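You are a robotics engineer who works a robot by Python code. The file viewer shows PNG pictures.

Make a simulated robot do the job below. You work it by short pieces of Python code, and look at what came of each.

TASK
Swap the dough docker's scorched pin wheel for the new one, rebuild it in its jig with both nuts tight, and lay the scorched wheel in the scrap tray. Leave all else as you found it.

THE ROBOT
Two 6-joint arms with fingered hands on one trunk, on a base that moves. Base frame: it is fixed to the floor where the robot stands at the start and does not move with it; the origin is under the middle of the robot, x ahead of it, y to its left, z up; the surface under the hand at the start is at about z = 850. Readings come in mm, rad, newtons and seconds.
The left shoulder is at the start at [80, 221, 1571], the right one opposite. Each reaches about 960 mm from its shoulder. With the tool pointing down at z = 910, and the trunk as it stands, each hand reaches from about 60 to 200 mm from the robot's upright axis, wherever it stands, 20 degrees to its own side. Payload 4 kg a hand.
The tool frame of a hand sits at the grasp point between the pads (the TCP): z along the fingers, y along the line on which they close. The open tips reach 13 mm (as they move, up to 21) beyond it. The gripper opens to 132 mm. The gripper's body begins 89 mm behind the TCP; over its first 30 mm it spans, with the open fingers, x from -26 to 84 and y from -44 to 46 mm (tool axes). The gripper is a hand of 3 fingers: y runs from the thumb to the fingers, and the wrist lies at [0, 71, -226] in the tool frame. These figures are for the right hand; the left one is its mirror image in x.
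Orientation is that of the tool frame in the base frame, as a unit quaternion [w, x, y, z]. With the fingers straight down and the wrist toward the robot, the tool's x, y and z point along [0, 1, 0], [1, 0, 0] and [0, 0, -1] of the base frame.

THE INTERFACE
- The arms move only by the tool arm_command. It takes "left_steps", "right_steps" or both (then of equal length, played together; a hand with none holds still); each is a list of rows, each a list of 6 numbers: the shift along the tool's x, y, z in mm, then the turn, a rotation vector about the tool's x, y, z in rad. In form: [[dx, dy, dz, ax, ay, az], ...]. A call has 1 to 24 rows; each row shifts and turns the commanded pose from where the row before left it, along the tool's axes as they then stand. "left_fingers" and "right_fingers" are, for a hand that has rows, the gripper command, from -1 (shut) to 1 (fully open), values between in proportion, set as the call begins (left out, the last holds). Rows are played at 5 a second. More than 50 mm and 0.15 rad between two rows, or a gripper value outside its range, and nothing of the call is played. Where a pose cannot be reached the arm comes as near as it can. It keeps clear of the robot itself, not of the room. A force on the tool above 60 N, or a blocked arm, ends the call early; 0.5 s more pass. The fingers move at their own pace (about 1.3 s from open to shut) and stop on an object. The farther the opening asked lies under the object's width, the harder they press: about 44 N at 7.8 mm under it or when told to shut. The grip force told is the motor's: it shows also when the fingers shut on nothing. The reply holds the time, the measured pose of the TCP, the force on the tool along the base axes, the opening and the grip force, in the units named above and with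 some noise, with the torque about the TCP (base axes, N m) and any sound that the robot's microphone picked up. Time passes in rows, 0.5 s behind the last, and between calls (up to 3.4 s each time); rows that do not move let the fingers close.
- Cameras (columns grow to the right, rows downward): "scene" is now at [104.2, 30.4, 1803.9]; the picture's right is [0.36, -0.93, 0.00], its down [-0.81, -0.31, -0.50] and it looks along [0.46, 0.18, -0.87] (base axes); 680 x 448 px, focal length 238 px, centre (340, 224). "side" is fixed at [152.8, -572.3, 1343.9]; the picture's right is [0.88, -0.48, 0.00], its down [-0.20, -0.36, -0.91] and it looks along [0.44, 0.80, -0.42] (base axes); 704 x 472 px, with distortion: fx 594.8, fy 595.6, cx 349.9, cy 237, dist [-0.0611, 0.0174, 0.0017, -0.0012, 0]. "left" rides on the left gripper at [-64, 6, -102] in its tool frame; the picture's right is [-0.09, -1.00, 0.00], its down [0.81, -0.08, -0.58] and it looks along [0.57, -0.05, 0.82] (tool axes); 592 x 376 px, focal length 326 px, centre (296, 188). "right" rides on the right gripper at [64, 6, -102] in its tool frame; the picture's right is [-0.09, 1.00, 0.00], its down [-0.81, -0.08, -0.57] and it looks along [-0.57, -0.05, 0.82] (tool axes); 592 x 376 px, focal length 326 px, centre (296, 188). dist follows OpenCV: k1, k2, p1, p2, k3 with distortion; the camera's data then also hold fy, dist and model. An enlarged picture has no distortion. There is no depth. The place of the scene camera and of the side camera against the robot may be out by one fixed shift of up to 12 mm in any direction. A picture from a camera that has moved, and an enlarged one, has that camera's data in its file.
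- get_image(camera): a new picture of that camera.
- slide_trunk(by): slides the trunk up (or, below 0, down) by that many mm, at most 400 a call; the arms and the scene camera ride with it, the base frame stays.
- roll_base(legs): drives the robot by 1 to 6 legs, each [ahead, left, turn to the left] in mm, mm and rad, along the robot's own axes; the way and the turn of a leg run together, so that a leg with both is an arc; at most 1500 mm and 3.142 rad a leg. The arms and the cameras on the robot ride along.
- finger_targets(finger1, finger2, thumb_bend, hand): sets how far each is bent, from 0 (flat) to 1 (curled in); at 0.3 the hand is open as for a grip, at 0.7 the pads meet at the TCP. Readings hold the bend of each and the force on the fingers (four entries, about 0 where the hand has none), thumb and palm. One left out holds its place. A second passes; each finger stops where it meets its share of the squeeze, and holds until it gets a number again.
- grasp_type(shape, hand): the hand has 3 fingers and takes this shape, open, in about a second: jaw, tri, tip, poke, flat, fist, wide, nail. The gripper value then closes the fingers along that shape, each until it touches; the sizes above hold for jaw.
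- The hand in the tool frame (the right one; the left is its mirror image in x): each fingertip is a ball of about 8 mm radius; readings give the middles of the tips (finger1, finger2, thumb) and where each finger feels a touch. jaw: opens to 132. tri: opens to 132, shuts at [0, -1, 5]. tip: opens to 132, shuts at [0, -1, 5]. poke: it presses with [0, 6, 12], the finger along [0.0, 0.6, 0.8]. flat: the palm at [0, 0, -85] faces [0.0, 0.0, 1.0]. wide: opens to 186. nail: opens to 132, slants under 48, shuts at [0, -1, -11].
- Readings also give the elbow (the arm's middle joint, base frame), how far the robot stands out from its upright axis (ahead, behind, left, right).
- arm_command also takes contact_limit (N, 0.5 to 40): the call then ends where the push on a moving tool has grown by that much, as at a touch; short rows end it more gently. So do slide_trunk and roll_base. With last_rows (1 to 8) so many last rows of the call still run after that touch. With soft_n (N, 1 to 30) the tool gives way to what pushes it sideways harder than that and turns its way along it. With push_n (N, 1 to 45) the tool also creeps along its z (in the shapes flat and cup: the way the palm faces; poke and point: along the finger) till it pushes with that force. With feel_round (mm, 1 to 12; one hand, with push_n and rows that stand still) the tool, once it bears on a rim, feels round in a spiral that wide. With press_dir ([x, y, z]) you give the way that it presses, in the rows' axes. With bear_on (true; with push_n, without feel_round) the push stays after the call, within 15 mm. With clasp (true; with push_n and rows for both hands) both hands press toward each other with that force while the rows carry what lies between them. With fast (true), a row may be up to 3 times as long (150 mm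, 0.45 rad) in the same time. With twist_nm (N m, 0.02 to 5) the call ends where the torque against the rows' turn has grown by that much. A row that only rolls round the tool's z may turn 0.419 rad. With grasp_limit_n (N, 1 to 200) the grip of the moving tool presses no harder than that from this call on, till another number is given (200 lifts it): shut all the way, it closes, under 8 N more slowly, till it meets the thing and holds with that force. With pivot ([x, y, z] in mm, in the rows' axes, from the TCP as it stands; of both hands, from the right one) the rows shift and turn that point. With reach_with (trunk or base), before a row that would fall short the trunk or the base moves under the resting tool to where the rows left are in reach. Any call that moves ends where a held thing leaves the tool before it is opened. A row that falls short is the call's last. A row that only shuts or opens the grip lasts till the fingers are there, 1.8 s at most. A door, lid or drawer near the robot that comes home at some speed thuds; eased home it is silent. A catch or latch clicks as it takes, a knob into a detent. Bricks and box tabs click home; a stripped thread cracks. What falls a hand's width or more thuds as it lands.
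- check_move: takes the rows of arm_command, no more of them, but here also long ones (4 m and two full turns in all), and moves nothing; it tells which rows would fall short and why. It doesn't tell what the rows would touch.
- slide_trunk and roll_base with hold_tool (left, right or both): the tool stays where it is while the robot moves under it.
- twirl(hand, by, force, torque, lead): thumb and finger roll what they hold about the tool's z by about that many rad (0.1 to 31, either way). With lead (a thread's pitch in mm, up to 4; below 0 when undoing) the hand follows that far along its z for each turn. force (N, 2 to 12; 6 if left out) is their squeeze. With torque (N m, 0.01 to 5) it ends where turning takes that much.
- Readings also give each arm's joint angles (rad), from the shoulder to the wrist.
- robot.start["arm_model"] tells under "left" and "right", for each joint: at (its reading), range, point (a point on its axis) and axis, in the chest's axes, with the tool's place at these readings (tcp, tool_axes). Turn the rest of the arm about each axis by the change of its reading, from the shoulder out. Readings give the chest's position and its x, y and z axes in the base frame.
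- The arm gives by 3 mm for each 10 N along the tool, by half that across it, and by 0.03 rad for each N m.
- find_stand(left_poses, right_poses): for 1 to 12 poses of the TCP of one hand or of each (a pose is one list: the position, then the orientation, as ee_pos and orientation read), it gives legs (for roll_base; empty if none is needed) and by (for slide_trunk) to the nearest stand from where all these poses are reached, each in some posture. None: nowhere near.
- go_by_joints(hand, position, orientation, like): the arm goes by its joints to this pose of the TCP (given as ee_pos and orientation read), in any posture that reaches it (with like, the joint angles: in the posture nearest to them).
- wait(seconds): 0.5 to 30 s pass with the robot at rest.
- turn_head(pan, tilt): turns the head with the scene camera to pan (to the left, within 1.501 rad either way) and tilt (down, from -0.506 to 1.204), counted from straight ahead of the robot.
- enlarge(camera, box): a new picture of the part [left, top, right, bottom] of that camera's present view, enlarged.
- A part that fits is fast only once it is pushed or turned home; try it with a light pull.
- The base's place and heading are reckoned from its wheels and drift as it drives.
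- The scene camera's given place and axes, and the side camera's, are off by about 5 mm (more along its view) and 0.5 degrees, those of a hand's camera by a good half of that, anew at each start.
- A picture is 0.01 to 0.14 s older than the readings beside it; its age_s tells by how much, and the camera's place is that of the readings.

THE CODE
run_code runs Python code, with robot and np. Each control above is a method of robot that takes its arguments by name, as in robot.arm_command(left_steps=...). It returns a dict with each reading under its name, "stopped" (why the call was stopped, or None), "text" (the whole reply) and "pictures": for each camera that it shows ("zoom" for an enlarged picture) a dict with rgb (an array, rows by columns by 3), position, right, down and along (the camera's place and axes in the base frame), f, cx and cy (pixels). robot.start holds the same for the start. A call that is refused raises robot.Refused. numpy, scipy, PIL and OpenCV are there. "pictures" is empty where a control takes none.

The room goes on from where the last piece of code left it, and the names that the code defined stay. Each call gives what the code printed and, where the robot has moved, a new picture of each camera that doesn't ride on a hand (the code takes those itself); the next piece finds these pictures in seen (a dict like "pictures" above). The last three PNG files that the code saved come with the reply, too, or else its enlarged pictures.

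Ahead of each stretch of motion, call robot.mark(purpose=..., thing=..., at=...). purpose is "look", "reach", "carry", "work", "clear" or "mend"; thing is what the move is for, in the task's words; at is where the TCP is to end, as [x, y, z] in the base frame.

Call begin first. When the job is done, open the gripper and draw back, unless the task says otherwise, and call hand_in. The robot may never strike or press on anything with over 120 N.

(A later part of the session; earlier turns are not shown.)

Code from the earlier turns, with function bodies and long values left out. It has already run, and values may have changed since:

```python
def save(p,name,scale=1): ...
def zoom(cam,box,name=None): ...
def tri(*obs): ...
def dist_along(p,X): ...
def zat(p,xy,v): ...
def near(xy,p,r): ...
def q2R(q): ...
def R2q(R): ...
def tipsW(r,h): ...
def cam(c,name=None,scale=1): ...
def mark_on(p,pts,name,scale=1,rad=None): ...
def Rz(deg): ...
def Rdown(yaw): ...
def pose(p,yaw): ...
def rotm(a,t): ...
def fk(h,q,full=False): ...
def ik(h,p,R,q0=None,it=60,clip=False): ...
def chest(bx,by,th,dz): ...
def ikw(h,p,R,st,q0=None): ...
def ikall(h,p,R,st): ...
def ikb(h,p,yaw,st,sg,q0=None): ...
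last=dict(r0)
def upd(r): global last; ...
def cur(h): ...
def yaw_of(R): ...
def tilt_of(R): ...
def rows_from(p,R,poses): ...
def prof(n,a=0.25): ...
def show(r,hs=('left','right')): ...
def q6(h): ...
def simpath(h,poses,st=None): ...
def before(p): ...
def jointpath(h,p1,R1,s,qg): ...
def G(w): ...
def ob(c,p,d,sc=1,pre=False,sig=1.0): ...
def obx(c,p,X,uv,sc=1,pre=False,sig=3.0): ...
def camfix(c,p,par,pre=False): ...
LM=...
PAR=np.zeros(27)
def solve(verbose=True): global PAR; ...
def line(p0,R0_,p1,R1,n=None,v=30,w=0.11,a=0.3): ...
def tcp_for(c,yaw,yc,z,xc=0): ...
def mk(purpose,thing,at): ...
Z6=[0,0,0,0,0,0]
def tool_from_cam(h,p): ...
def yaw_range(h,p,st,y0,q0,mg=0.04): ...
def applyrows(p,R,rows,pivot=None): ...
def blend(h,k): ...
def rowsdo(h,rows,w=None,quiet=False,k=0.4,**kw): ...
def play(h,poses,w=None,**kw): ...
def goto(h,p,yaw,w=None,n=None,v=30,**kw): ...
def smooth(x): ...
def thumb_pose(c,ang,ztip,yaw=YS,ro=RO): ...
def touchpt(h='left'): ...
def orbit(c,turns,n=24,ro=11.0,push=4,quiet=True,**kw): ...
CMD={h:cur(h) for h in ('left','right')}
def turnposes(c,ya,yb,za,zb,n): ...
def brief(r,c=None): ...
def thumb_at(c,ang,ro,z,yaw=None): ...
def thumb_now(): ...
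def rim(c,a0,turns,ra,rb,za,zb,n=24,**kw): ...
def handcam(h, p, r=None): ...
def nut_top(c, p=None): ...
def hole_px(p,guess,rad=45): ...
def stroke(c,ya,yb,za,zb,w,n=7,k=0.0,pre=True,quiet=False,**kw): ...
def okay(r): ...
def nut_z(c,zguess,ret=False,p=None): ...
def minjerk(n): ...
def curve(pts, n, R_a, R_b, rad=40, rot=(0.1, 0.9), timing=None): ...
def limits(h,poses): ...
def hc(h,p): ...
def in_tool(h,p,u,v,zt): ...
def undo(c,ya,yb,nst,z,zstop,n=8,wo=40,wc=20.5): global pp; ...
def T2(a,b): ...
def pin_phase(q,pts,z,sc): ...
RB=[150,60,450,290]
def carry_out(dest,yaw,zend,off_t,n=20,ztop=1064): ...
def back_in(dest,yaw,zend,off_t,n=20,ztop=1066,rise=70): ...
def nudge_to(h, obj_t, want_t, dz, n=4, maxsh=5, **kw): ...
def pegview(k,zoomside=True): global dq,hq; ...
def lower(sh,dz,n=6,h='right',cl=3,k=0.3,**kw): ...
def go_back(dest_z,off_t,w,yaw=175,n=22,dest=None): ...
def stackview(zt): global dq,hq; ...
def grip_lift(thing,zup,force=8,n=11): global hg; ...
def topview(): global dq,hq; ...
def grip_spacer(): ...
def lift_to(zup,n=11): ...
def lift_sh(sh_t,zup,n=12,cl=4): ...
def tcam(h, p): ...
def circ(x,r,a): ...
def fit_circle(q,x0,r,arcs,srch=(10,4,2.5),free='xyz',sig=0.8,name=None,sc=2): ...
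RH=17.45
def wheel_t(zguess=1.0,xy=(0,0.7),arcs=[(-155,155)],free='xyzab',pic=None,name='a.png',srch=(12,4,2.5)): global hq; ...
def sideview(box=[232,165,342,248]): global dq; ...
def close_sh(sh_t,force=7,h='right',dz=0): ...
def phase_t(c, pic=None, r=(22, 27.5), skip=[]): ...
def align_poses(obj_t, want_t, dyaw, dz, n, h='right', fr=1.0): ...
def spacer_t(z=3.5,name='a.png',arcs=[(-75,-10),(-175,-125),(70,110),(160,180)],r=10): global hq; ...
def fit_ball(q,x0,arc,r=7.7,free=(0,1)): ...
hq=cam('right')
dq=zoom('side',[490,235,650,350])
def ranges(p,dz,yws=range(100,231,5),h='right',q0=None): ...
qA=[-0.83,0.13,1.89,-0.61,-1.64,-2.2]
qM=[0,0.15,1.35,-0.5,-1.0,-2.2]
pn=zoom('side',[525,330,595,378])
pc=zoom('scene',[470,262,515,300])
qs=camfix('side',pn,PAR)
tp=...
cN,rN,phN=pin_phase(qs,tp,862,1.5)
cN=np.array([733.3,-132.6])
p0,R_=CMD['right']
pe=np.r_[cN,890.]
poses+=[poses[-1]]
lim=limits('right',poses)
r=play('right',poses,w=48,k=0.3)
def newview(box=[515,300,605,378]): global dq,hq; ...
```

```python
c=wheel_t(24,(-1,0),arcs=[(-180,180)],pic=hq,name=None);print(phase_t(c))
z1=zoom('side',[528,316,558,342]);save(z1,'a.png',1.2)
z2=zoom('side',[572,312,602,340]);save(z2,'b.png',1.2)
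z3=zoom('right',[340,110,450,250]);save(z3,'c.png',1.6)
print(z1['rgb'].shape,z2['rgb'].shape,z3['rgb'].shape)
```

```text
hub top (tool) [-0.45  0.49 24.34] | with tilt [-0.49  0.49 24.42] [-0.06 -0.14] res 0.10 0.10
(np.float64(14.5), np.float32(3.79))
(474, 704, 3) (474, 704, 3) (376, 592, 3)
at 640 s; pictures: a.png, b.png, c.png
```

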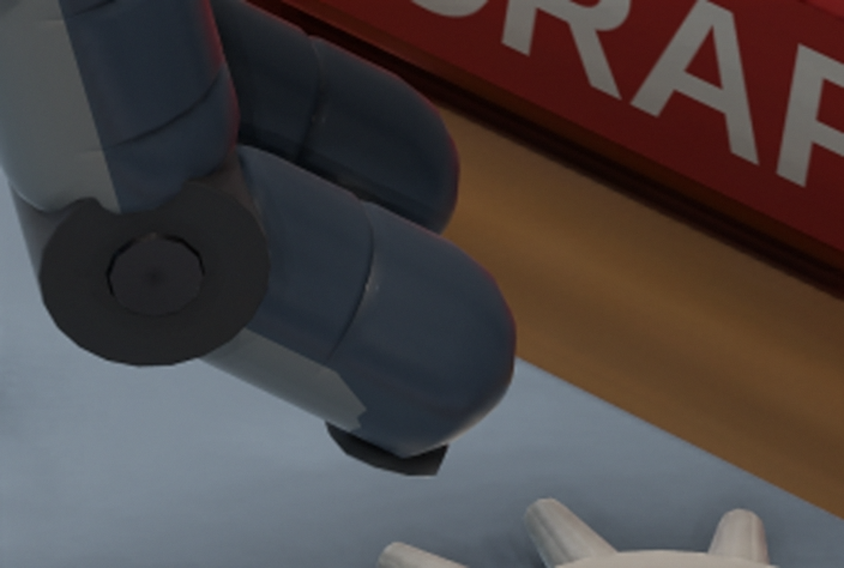

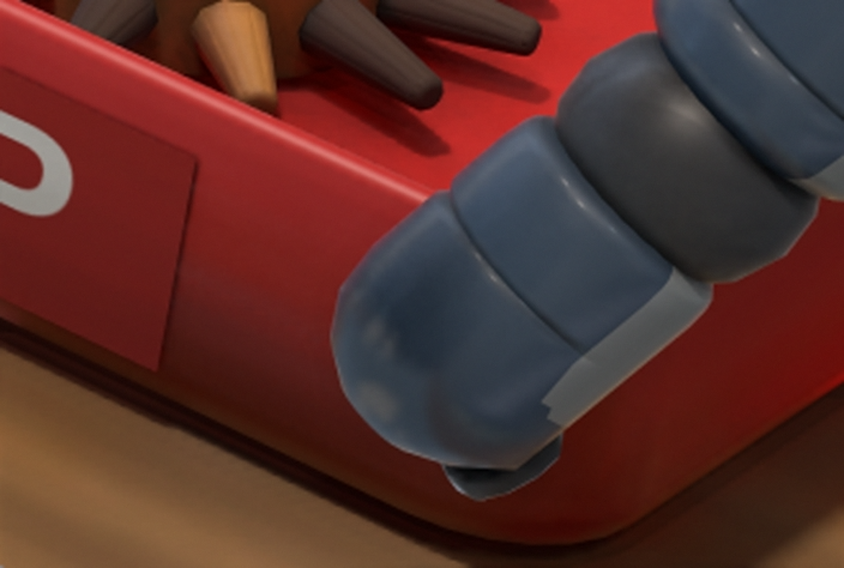

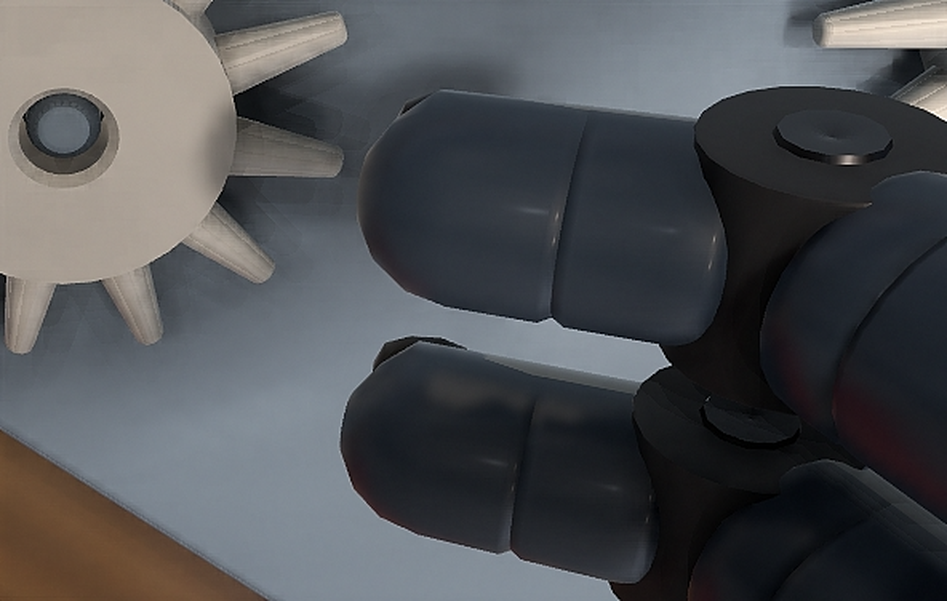

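```python
def align_poses(obj_t,want_t,dyaw,dz,n,h='right',fr=1.0,mx=6):
    p0,R_=CMD[h];O=p0+R_@np.r_[obj_t[:2],0];R1=Rz(dyaw)@R_;pe=O-R1@np.r_[want_t[:2],0];pe[2]=p0[2]
    print('shift',pe-p0,'turn',dyaw,'dz',dz);assert np.linalg.norm(pe-p0)<mx and abs(dyaw)<20
    return [(p0+(pe-p0)*min(1,x/fr)+[0,0,dz*x],Rz(dyaw*min(1,x/fr))@R_) for x in prof(n,0.35)]
WN=np.array([2.15,-6.3])
r=play('right',align_poses(c,WN,-7.5,-34.5,8,fr=0.5,mx=9),k=0.1,contact_limit=3)
RB2=[150,85,450,315]
def wheel_n(z=-10,xy=WN,arcs=[(-62,35),(-160,-128),(135,180)],box=[515,320,605,385],**kw):
    global hq,dq
    hq=zoom('right',RB2);c=wheel_t(z,xy,arcs=arcs,pic=hq,**kw);dq=zoom('side',box);save(dq,'b.png',1.6);return c
c=wheel_n();print(phase_t(c,skip=[60,120,270]))
```

```text
shift [-3.35  6.49  0.  ] turn -7.5 dz -34.5
t 644.8 stopped: None
right pos [728.9, -127.0, 858.0] yaw 137.8 tilt [-0.15  0.06] F [-0.2, -0.7, 2.9] T [-0.04, -0.04, -0.04] w 47.7 gf 0.1 nail
   tips [[12.5, 31.3, -10.3], [-12.1, 30.7, -10.9], [-0.4, -32.9, -12.8]] ff [0.1, 0.1, 0.1, 0.1, 2.5, 0.0] q [0.271, 0.244, 0.0, 1.185, -0.513, -0.908, -2.285]
{'right_touch': [None, None, [0.3, -33.3, -2.4]], "right joints allow a turn about the tool's z of": [1.745, -0.349]}
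   err [-0.78 -0.92  2.29]
hub top (tool) [  3.1   -8.44 -13.58] | with tilt [  1.64  -8.37 -11.26] [-4.53 -2.61] res 0.43 0.21
(np.float64(9.75), np.float32(1.56))
at 645 s; pictures: scene, side, a.png, b.png
```

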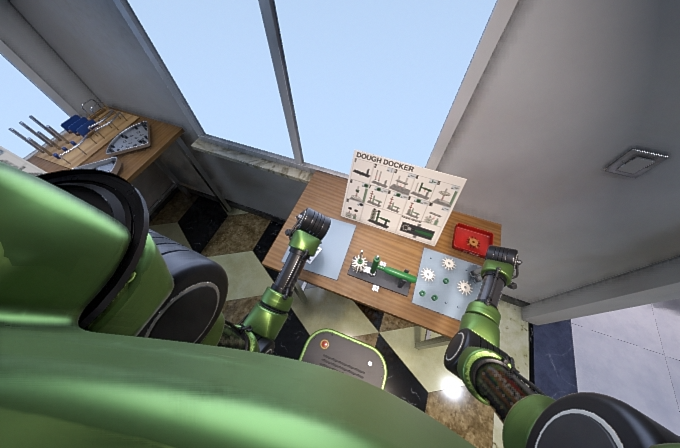

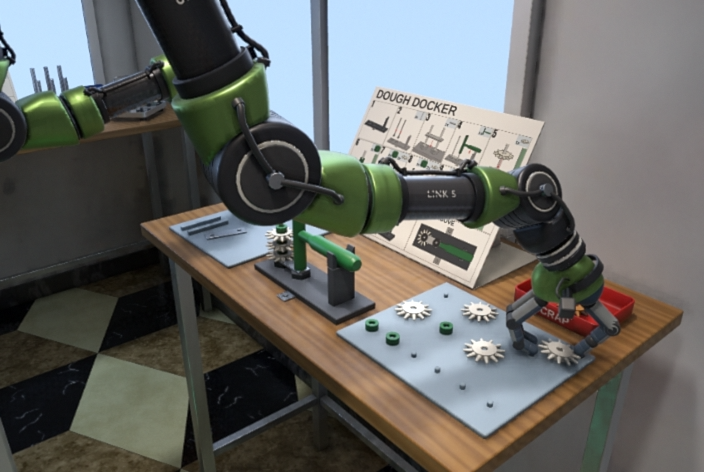

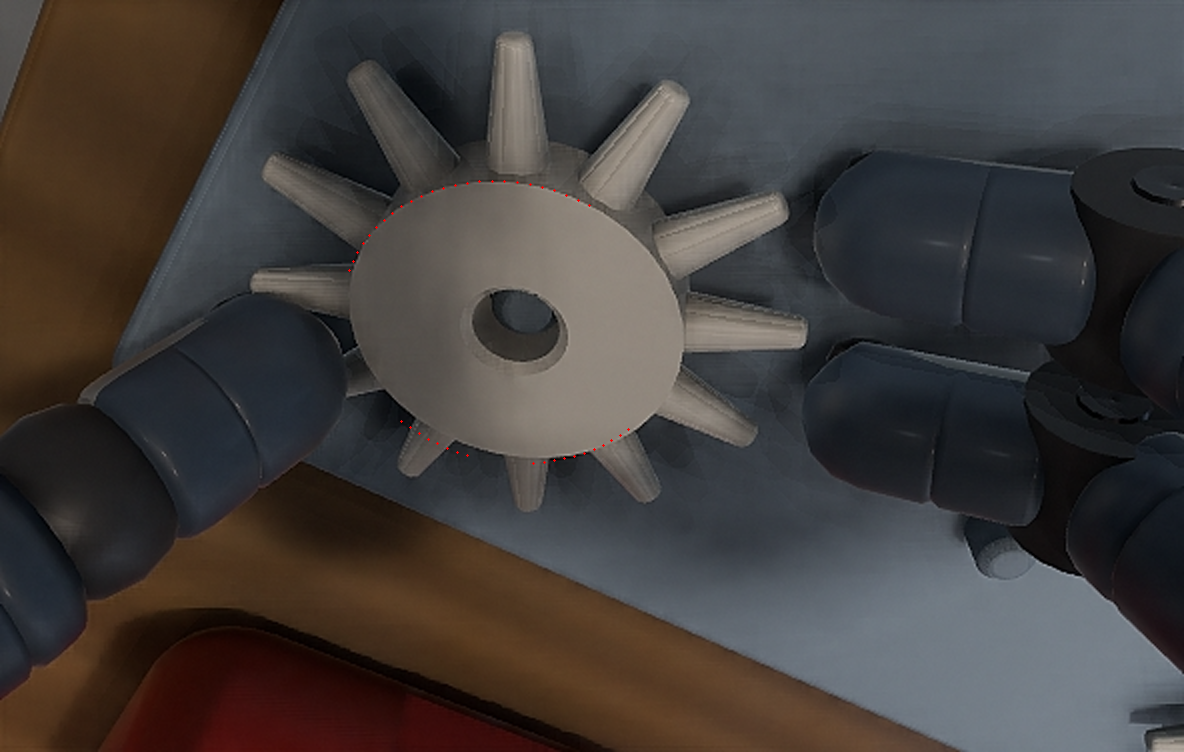

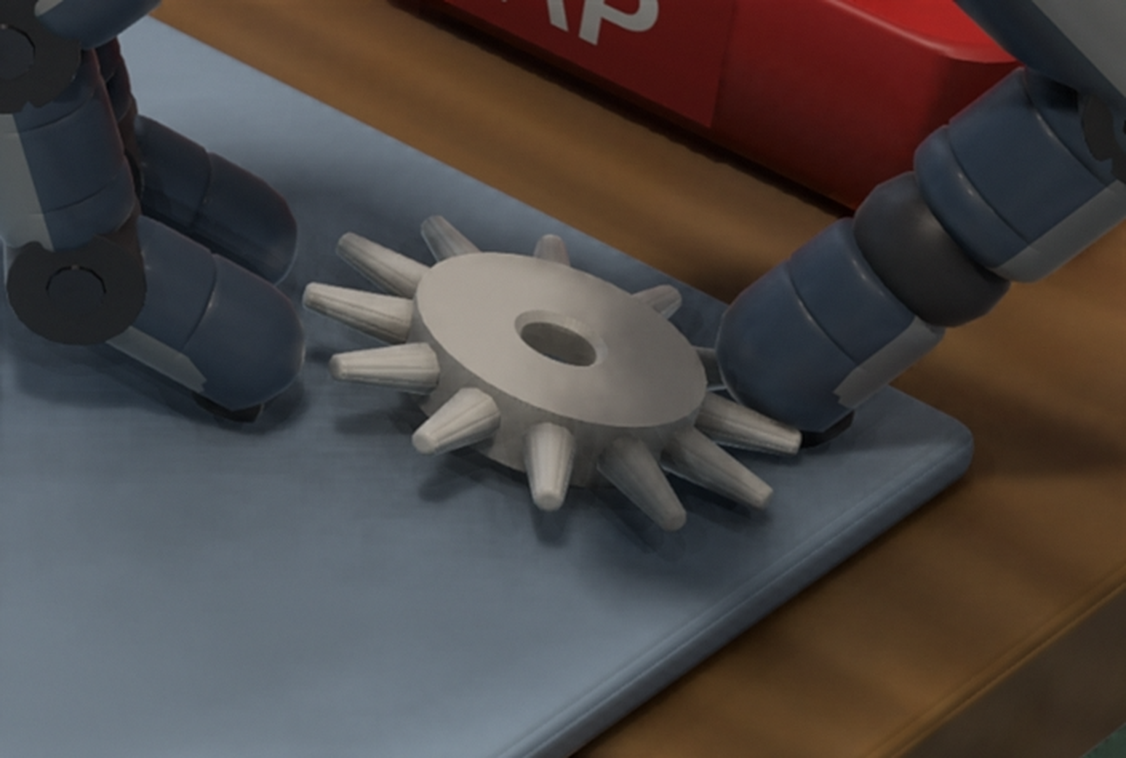

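```python
q=tcam('right',hq)
print(fit_circle(q,[1.5,-8,-13,-0.16,0],RH,[(-80,180),(-180,-110)],free='xyzab',srch=(10,5,2.5)))
r=rowsdo('right',[[0,-1.5,-0.5,0,0,0],[0,-1.7,0.2,0,0,0],[0,0,1.0,0,0,0],Z6],k=0.0)
c=wheel_n(xy=(2,-5),arcs=[(-75,180),(-180,-115)]);print(phase_t(c,skip=[60,120,270]))
```

```text
(array([  2.93,  -7.49, -12.92,  -0.15,   0.01]), 0.08407725811980801)
t 648.5 stopped: None
right pos [731.5, -128.1, 856.9] yaw 137.6 tilt [-0.06 -0.15] F [-0.8, -0.3, 2.9] T [-0.11, -0.14, -0.02] w 47.7 gf 0.0 nail
   tips [[12.5, 31.3, -10.3], [-12.1, 30.7, -10.9], [-0.4, -32.9, -12.8]] ff [0.1, 0.0, 0.1, 0.0, 4.1, 0.0] q [0.274, 0.255, 0.0, 1.169, -0.517, -0.899, -2.281]
{'right_touch': [None, None, [-0.4, -32.7, -1.4]], "right joints allow a turn about the tool's z of": [1.571, -0.349]}
   err [-0.46  0.23  1.66]
hub top (tool) [  3.28  -2.64 -10.96] | with tilt [  3.17  -2.65 -10.78] [-0.11 -0.28] res 0.10 0.10
(np.float64(6.25), np.float32(2.95))
at 649 s; pictures: scene, side, a.png, b.png
```

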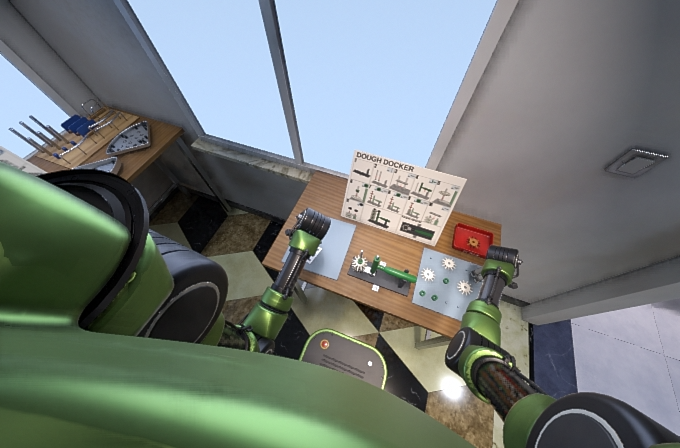

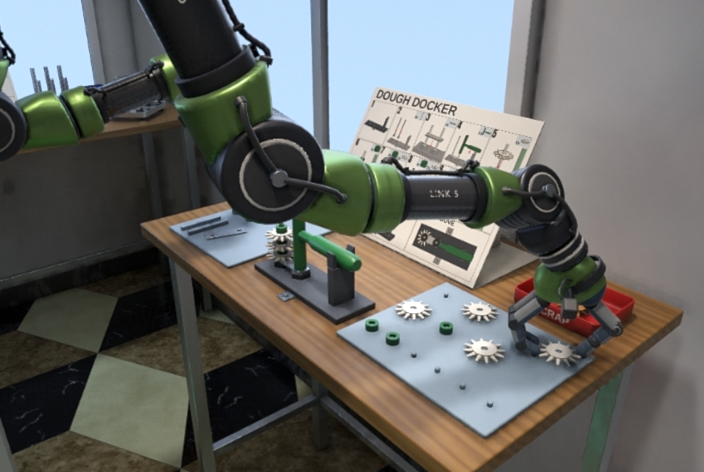

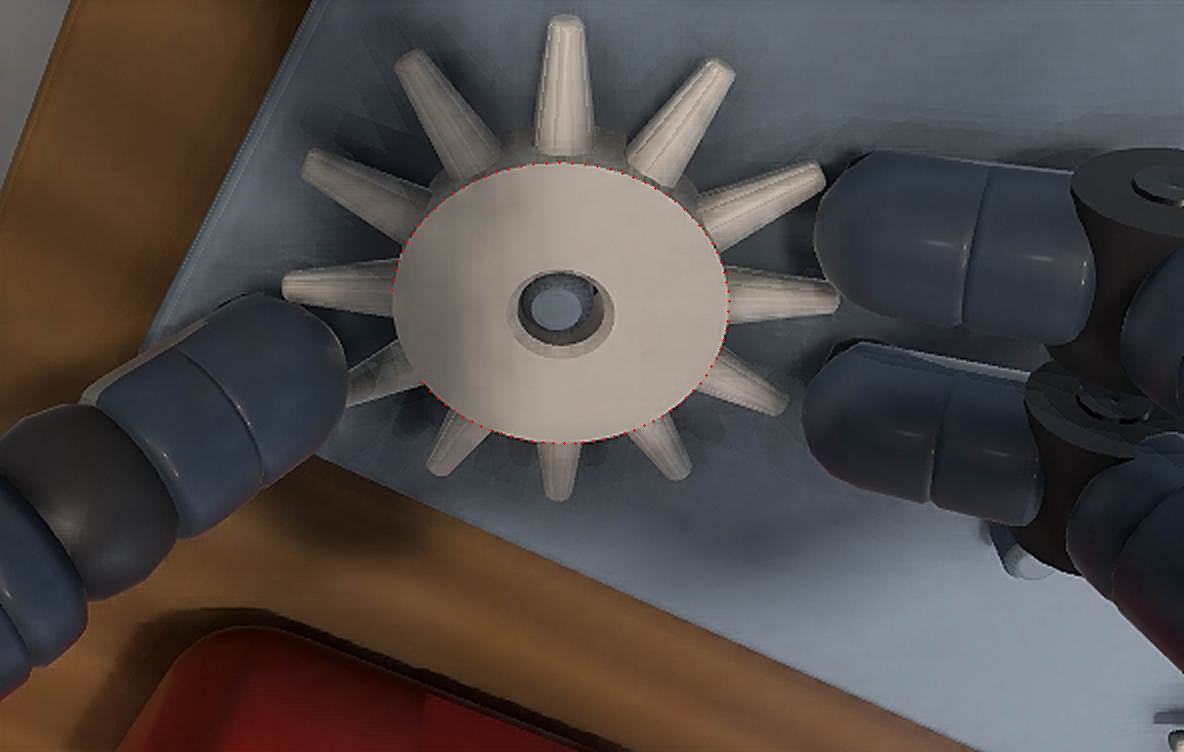

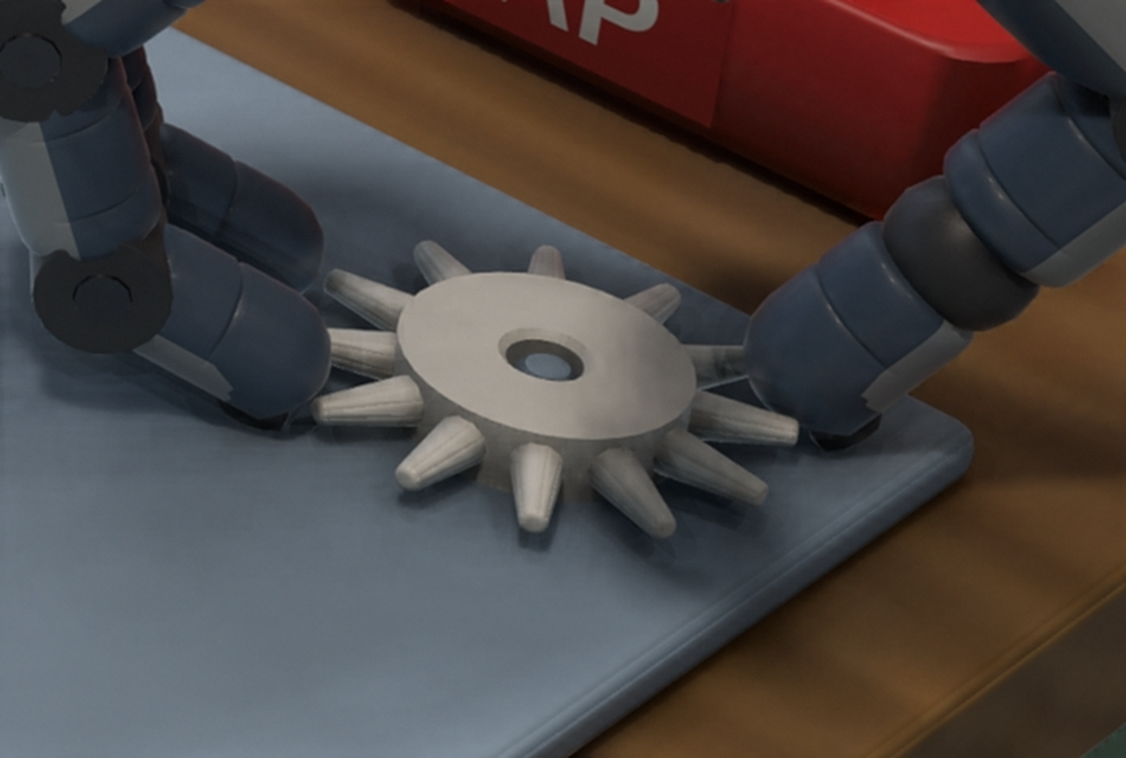

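```python
r=rowsdo('right',[[0,0.8,0.5,0.02,0,0]],k=0.0)
r=rowsdo('right',[Z6]*4,w=0,grasp_limit_n=7,push_n=4)
c=wheel_n(xy=(3,-3.5),arcs=[(-70,30),(135,180),(-180,-135)]);print(phase_t(c,skip=[60,120,270]))
```

```text
t 651.8 stopped: None
right pos [731.1, -127.7, 856.6] yaw 137.6 tilt [ 0.85 -0.5 ] F [-0.7, 0.6, 3.9] T [-0.06, -0.08, 0.02] w 47.9 gf 0.1 nail
   tips [[12.5, 31.3, -10.3], [-12.1, 30.7, -10.9], [-1.1, -34.6, -12.8]] ff [0.1, 0.5, 0.1, 0.0, 3.0, 0.0] q [0.271, 0.243, 0.0, 1.182, -0.529, -0.89, -2.269]
{'right_touch': [None, [-9.4, 26.9, -1.8], [1.2, -34.3, -1.6]], "right joints allow a turn about the tool's z of": [1.745, -0.349]}
   err [-0.27  0.09  1.86]
t 653.3 stopped: None
right pos [733.4, -127.4, 858.6] yaw 137.2 tilt [ 1.04 -0.67] F [2.1, -1.7, 5.0] T [-0.05, -0.07, -0.02] w 36.9 gf 0.0 nail
   tips [[11.9, 30.8, -11.0], [-12.0, 31.2, -10.6], [-0.7, -23.8, -11.0]] ff [0.7, 1.3, 0.0, 0.0, 8.0, 0.0] q [0.267, 0.244, 0.0, 1.183, -0.538, -0.895, -2.255]
{'left_mean force': [0.01, 0.11, -0.18], 'right_mean force': [1.85, -1.29, 4.54], 'right_touch': [[16.3, 26.9, -6.5], [-9.7, 25.1, -5.9], [0.6, -21.9, -4.5]], "right joints allow a turn about the tool's z of": [1.745, -0.349]}
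   err [2.03 0.39 3.86]
hub top (tool) [ 3.79 -0.71 -9.34] | with tilt [ 3.9  -0.58 -9.47] [-1.67  0.37] res 0.24 0.10
(np.float64(5.0), np.float32(2.64))
at 654 s; pictures: scene, side, a.png, b.png
```

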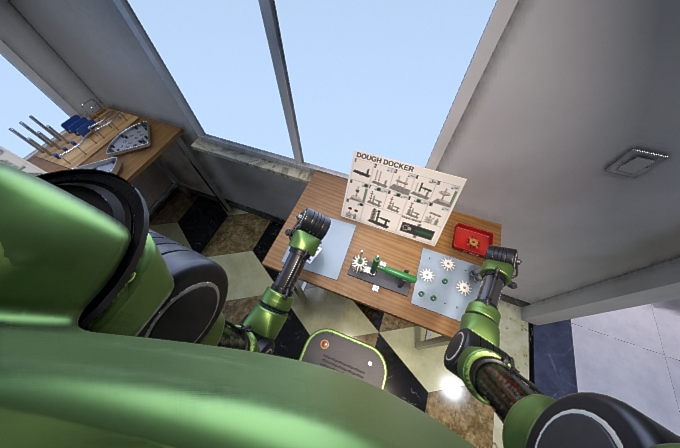

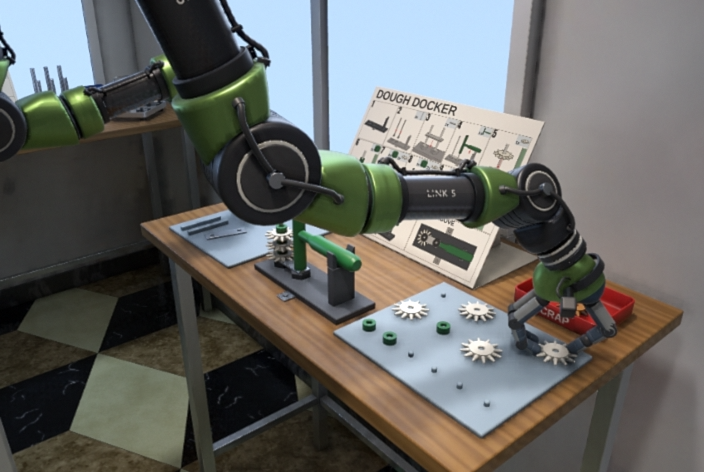

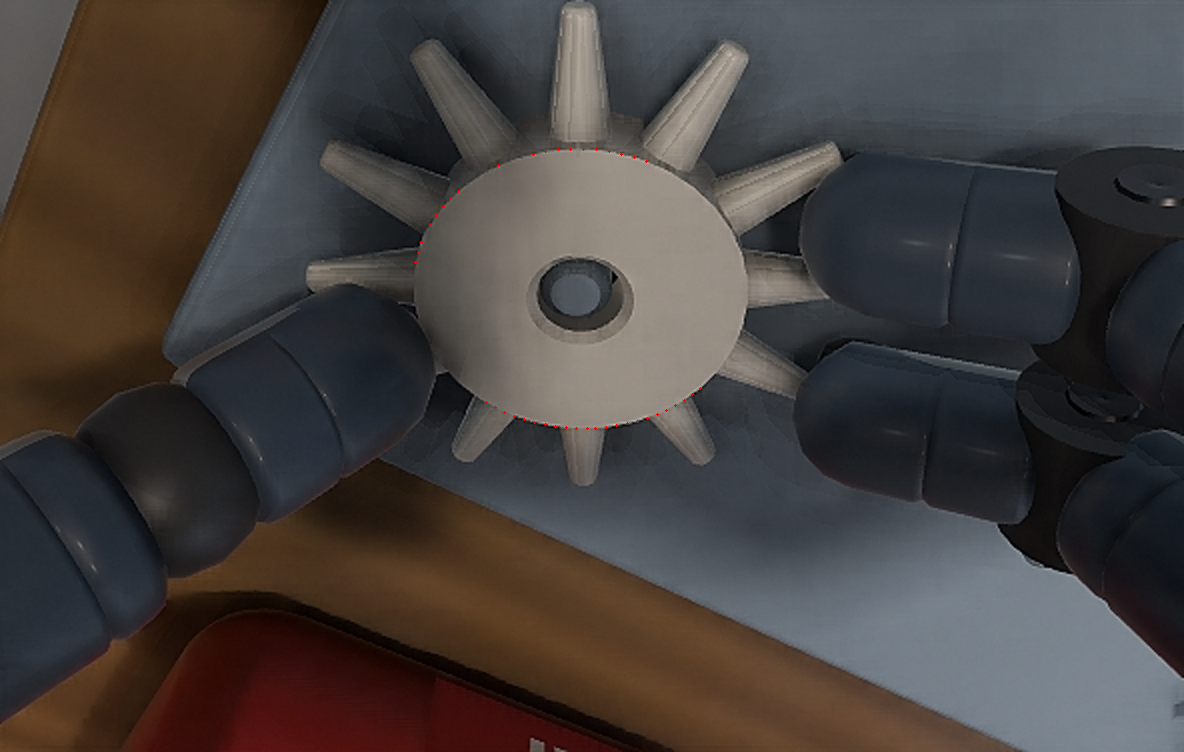

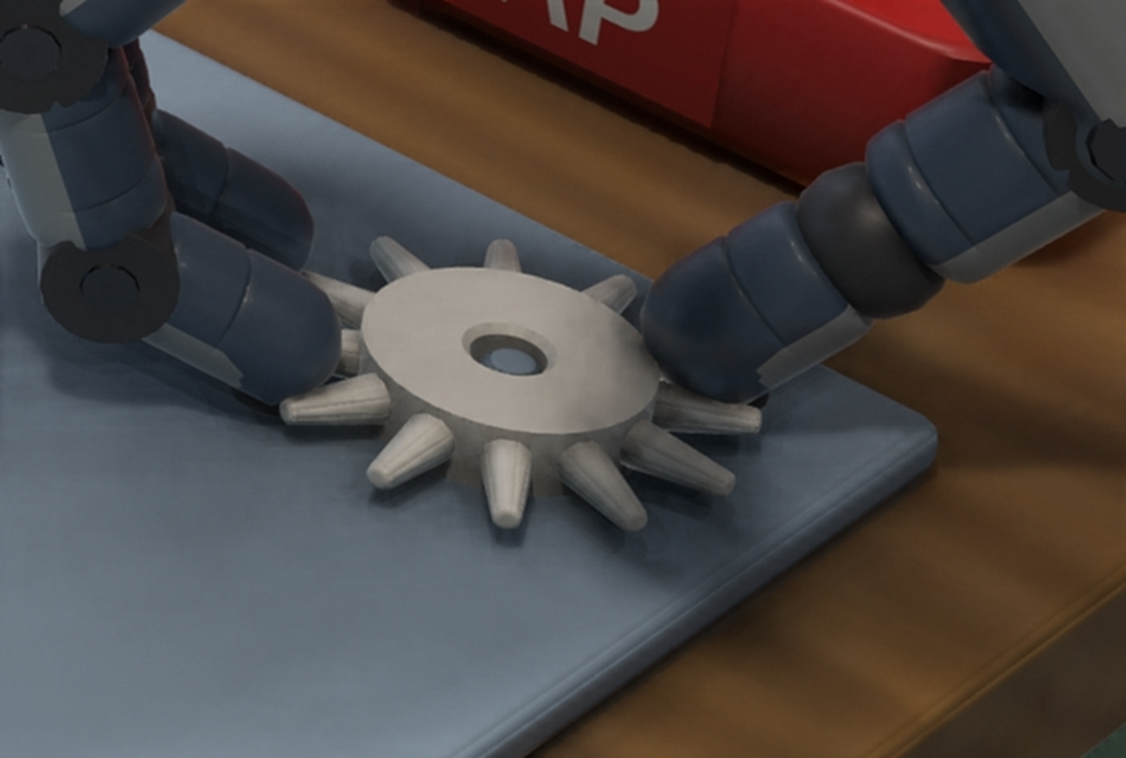

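```python
r=upd(robot.wait(seconds=0.5));show(r,('right',))
c=wheel_n(xy=(3.8,-0.7),arcs=[(-70,30),(135,180),(-180,-135)],box=[530,335,590,372]);print(phase_t(c,skip=[60,120,270]))
```

```text
t 656.7 stopped: None
right pos [733.7, -127.2, 859.4] yaw 137.3 tilt [ 1.   -0.56] F [3.6, -2.9, 9.5] T [0.13, 0.09, -0.02] w 27.2 gf 4.7 nail
   tips [[12.2, 34.5, -10.1], [-11.7, 37.5, -10.5], [0.1, -14.9, -9.5]] ff [5.4, 6.3, 0.0, 0.0, 19.5, 0.0] q [0.269, 0.246, 0.0, 1.187, -0.532, -0.899, -2.262]
{'left_mean force': [-0.05, 0.41, 0.4], 'right_mean force': [3.2, -3.81, 10.9], 'right_touch': [[12.5, 33.1, -3.4], [-10.3, 32.5, -4.4], [-1.3, -14.3, -2.3]]}
hub top (tool) [  7.52   0.11 -15.31] | with tilt [ 11.24   1.24 -21.23] [4.14 5.47] res 1.06 0.82
(np.float64(12.25), np.float32(1.38))
at 657 s; pictures: scene, side, a.png, b.png
```

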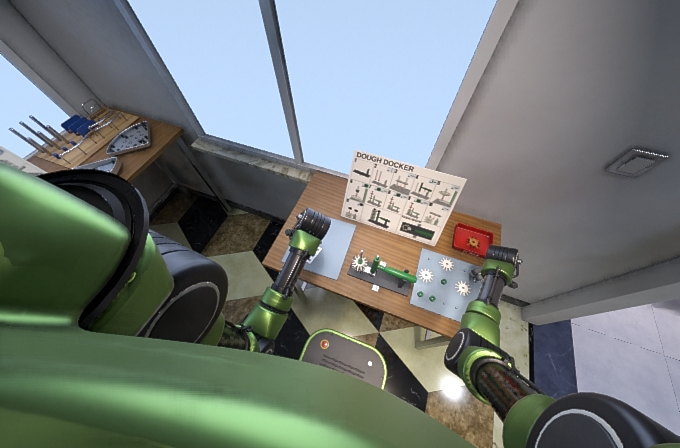

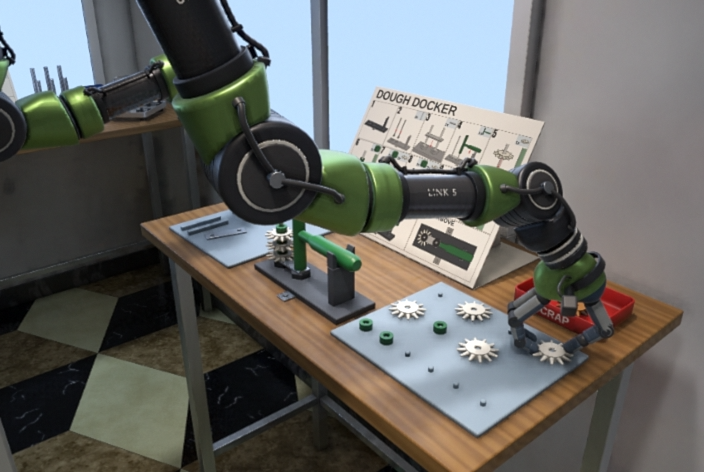

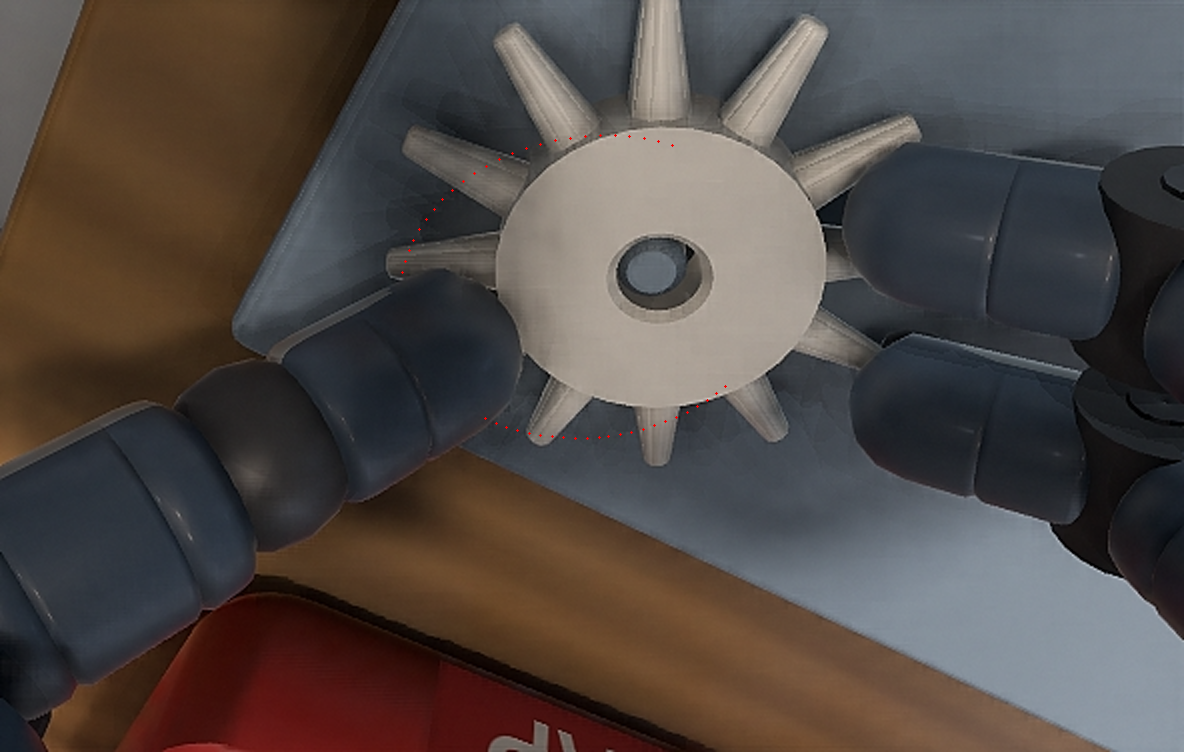

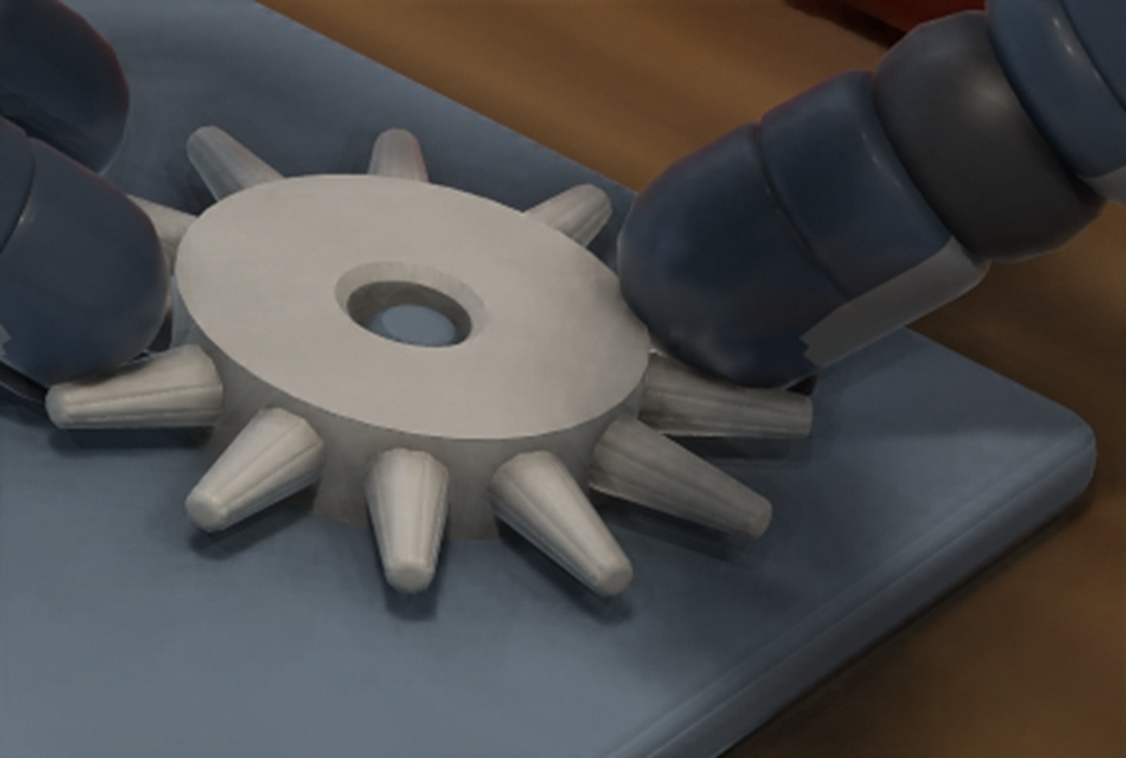

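```python
hq=zoom('right',[190,85,490,315]);c=wheel_t(-9,(5.5,9),arcs=[(-70,30),(135,180),(-180,-135)],pic=hq,srch=(20,8,3))
z1=zoom('side',[512,332,548,362]);save(z1,'b.png',1.4)
z2=zoom('side',[548,332,584,362]);save(z2,'c.png',1.4)
```

```text
hub top (tool) [ 4.24  7.85 -6.89] | with tilt [ 4.29  7.9  -6.99] [-1.1  0.2] res 0.20 0.09
at 660 s; pictures: a.png, b.png, c.png
```

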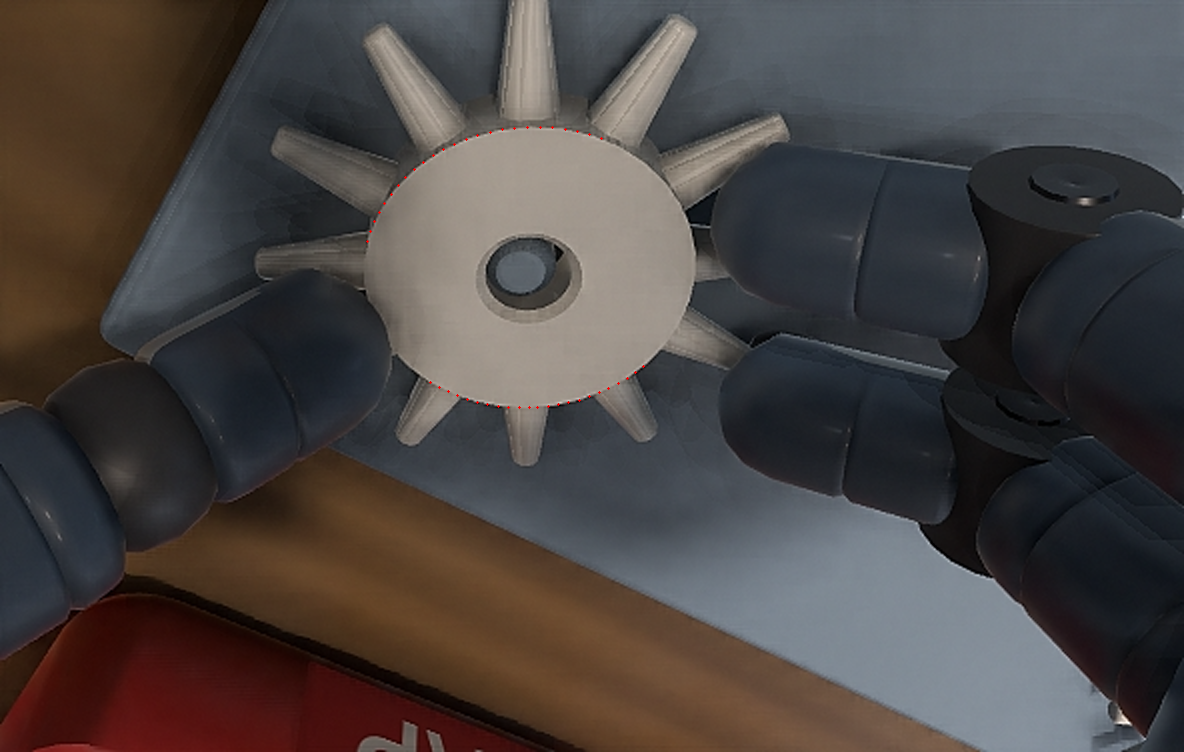

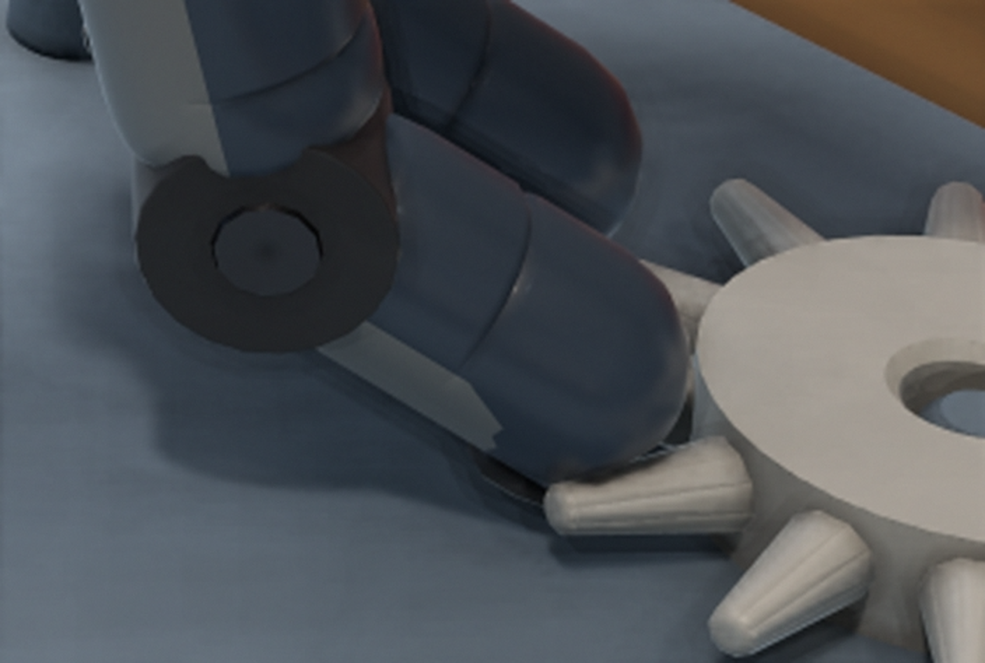

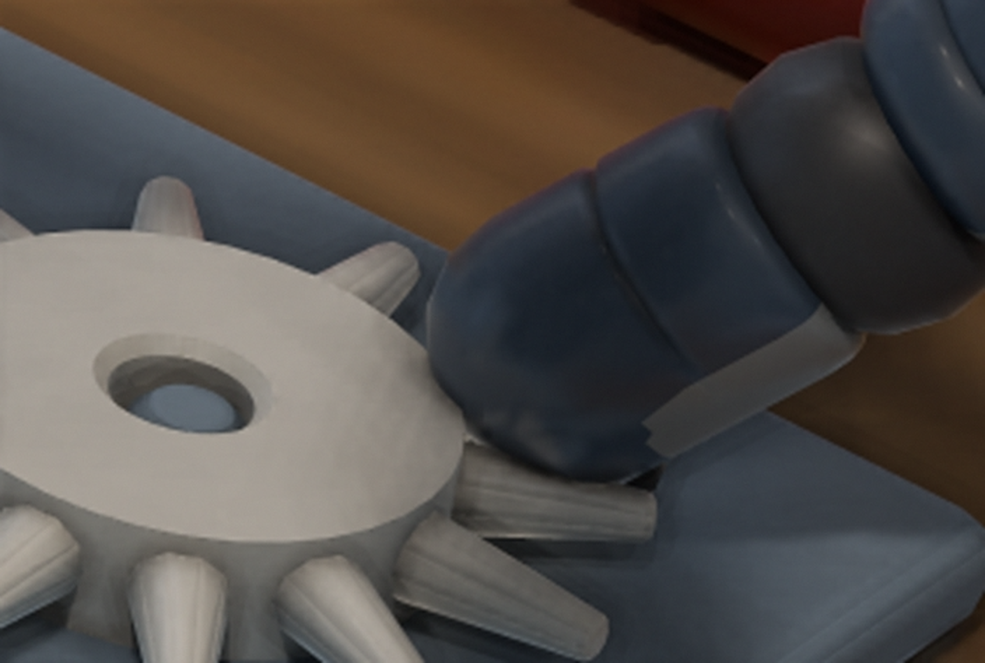

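```python
CMD['right']=cur('right')
mk('carry','new pin wheel',[509,300,930])
r=rowsdo('right',[[0,-0.4,-1.5,0,0,0],[0,-0.4,-2.5,0,0,0],[0,0,-3,0,0,0],[0,0,-3,0,0,0],Z6],k=0.2)
hq=zoom('right',[190,85,490,315]);c=wheel_t(-6,(4.3,8),arcs=[(-70,30),(135,180),(-180,-135)],pic=hq,srch=(25,8,3))
dq=zoom('side',[505,315,595,380]);save(dq,'b.png',1.6)
```

```text
t 661.5 stopped: None
right pos [732.4, -128.1, 864.4] yaw 137.2 tilt [ 0.65 -0.34] F [0.1, -1.0, -0.6] T [0.01, -0.02, 0.01] w 28.0 gf 6.9 nail
   tips [[11.7, 34.4, -9.2], [-11.9, 36.6, -9.2], [0.2, -13.8, -10.3]] ff [8.0, 8.2, 0.0, 0.0, 20.0, 0.0] q [0.271, 0.237, 0.0, 1.216, -0.522, -0.92, -2.279]
{'right_touch': [[13.2, 33.2, -1.7], [-10.1, 34.0, -1.9], [-0.1, -13.9, -2.2]], "right joints allow a turn about the tool's z of": [1.92, -0.349]}
   err [-1.71 -0.46 -5.01]
hub top (tool) [ 4.08  8.61 -5.92] | with tilt [ 4.28  8.62 -6.25] [0.69 0.28] res 0.12 0.09
at 662 s; pictures: scene, side, a.png, b.png
```

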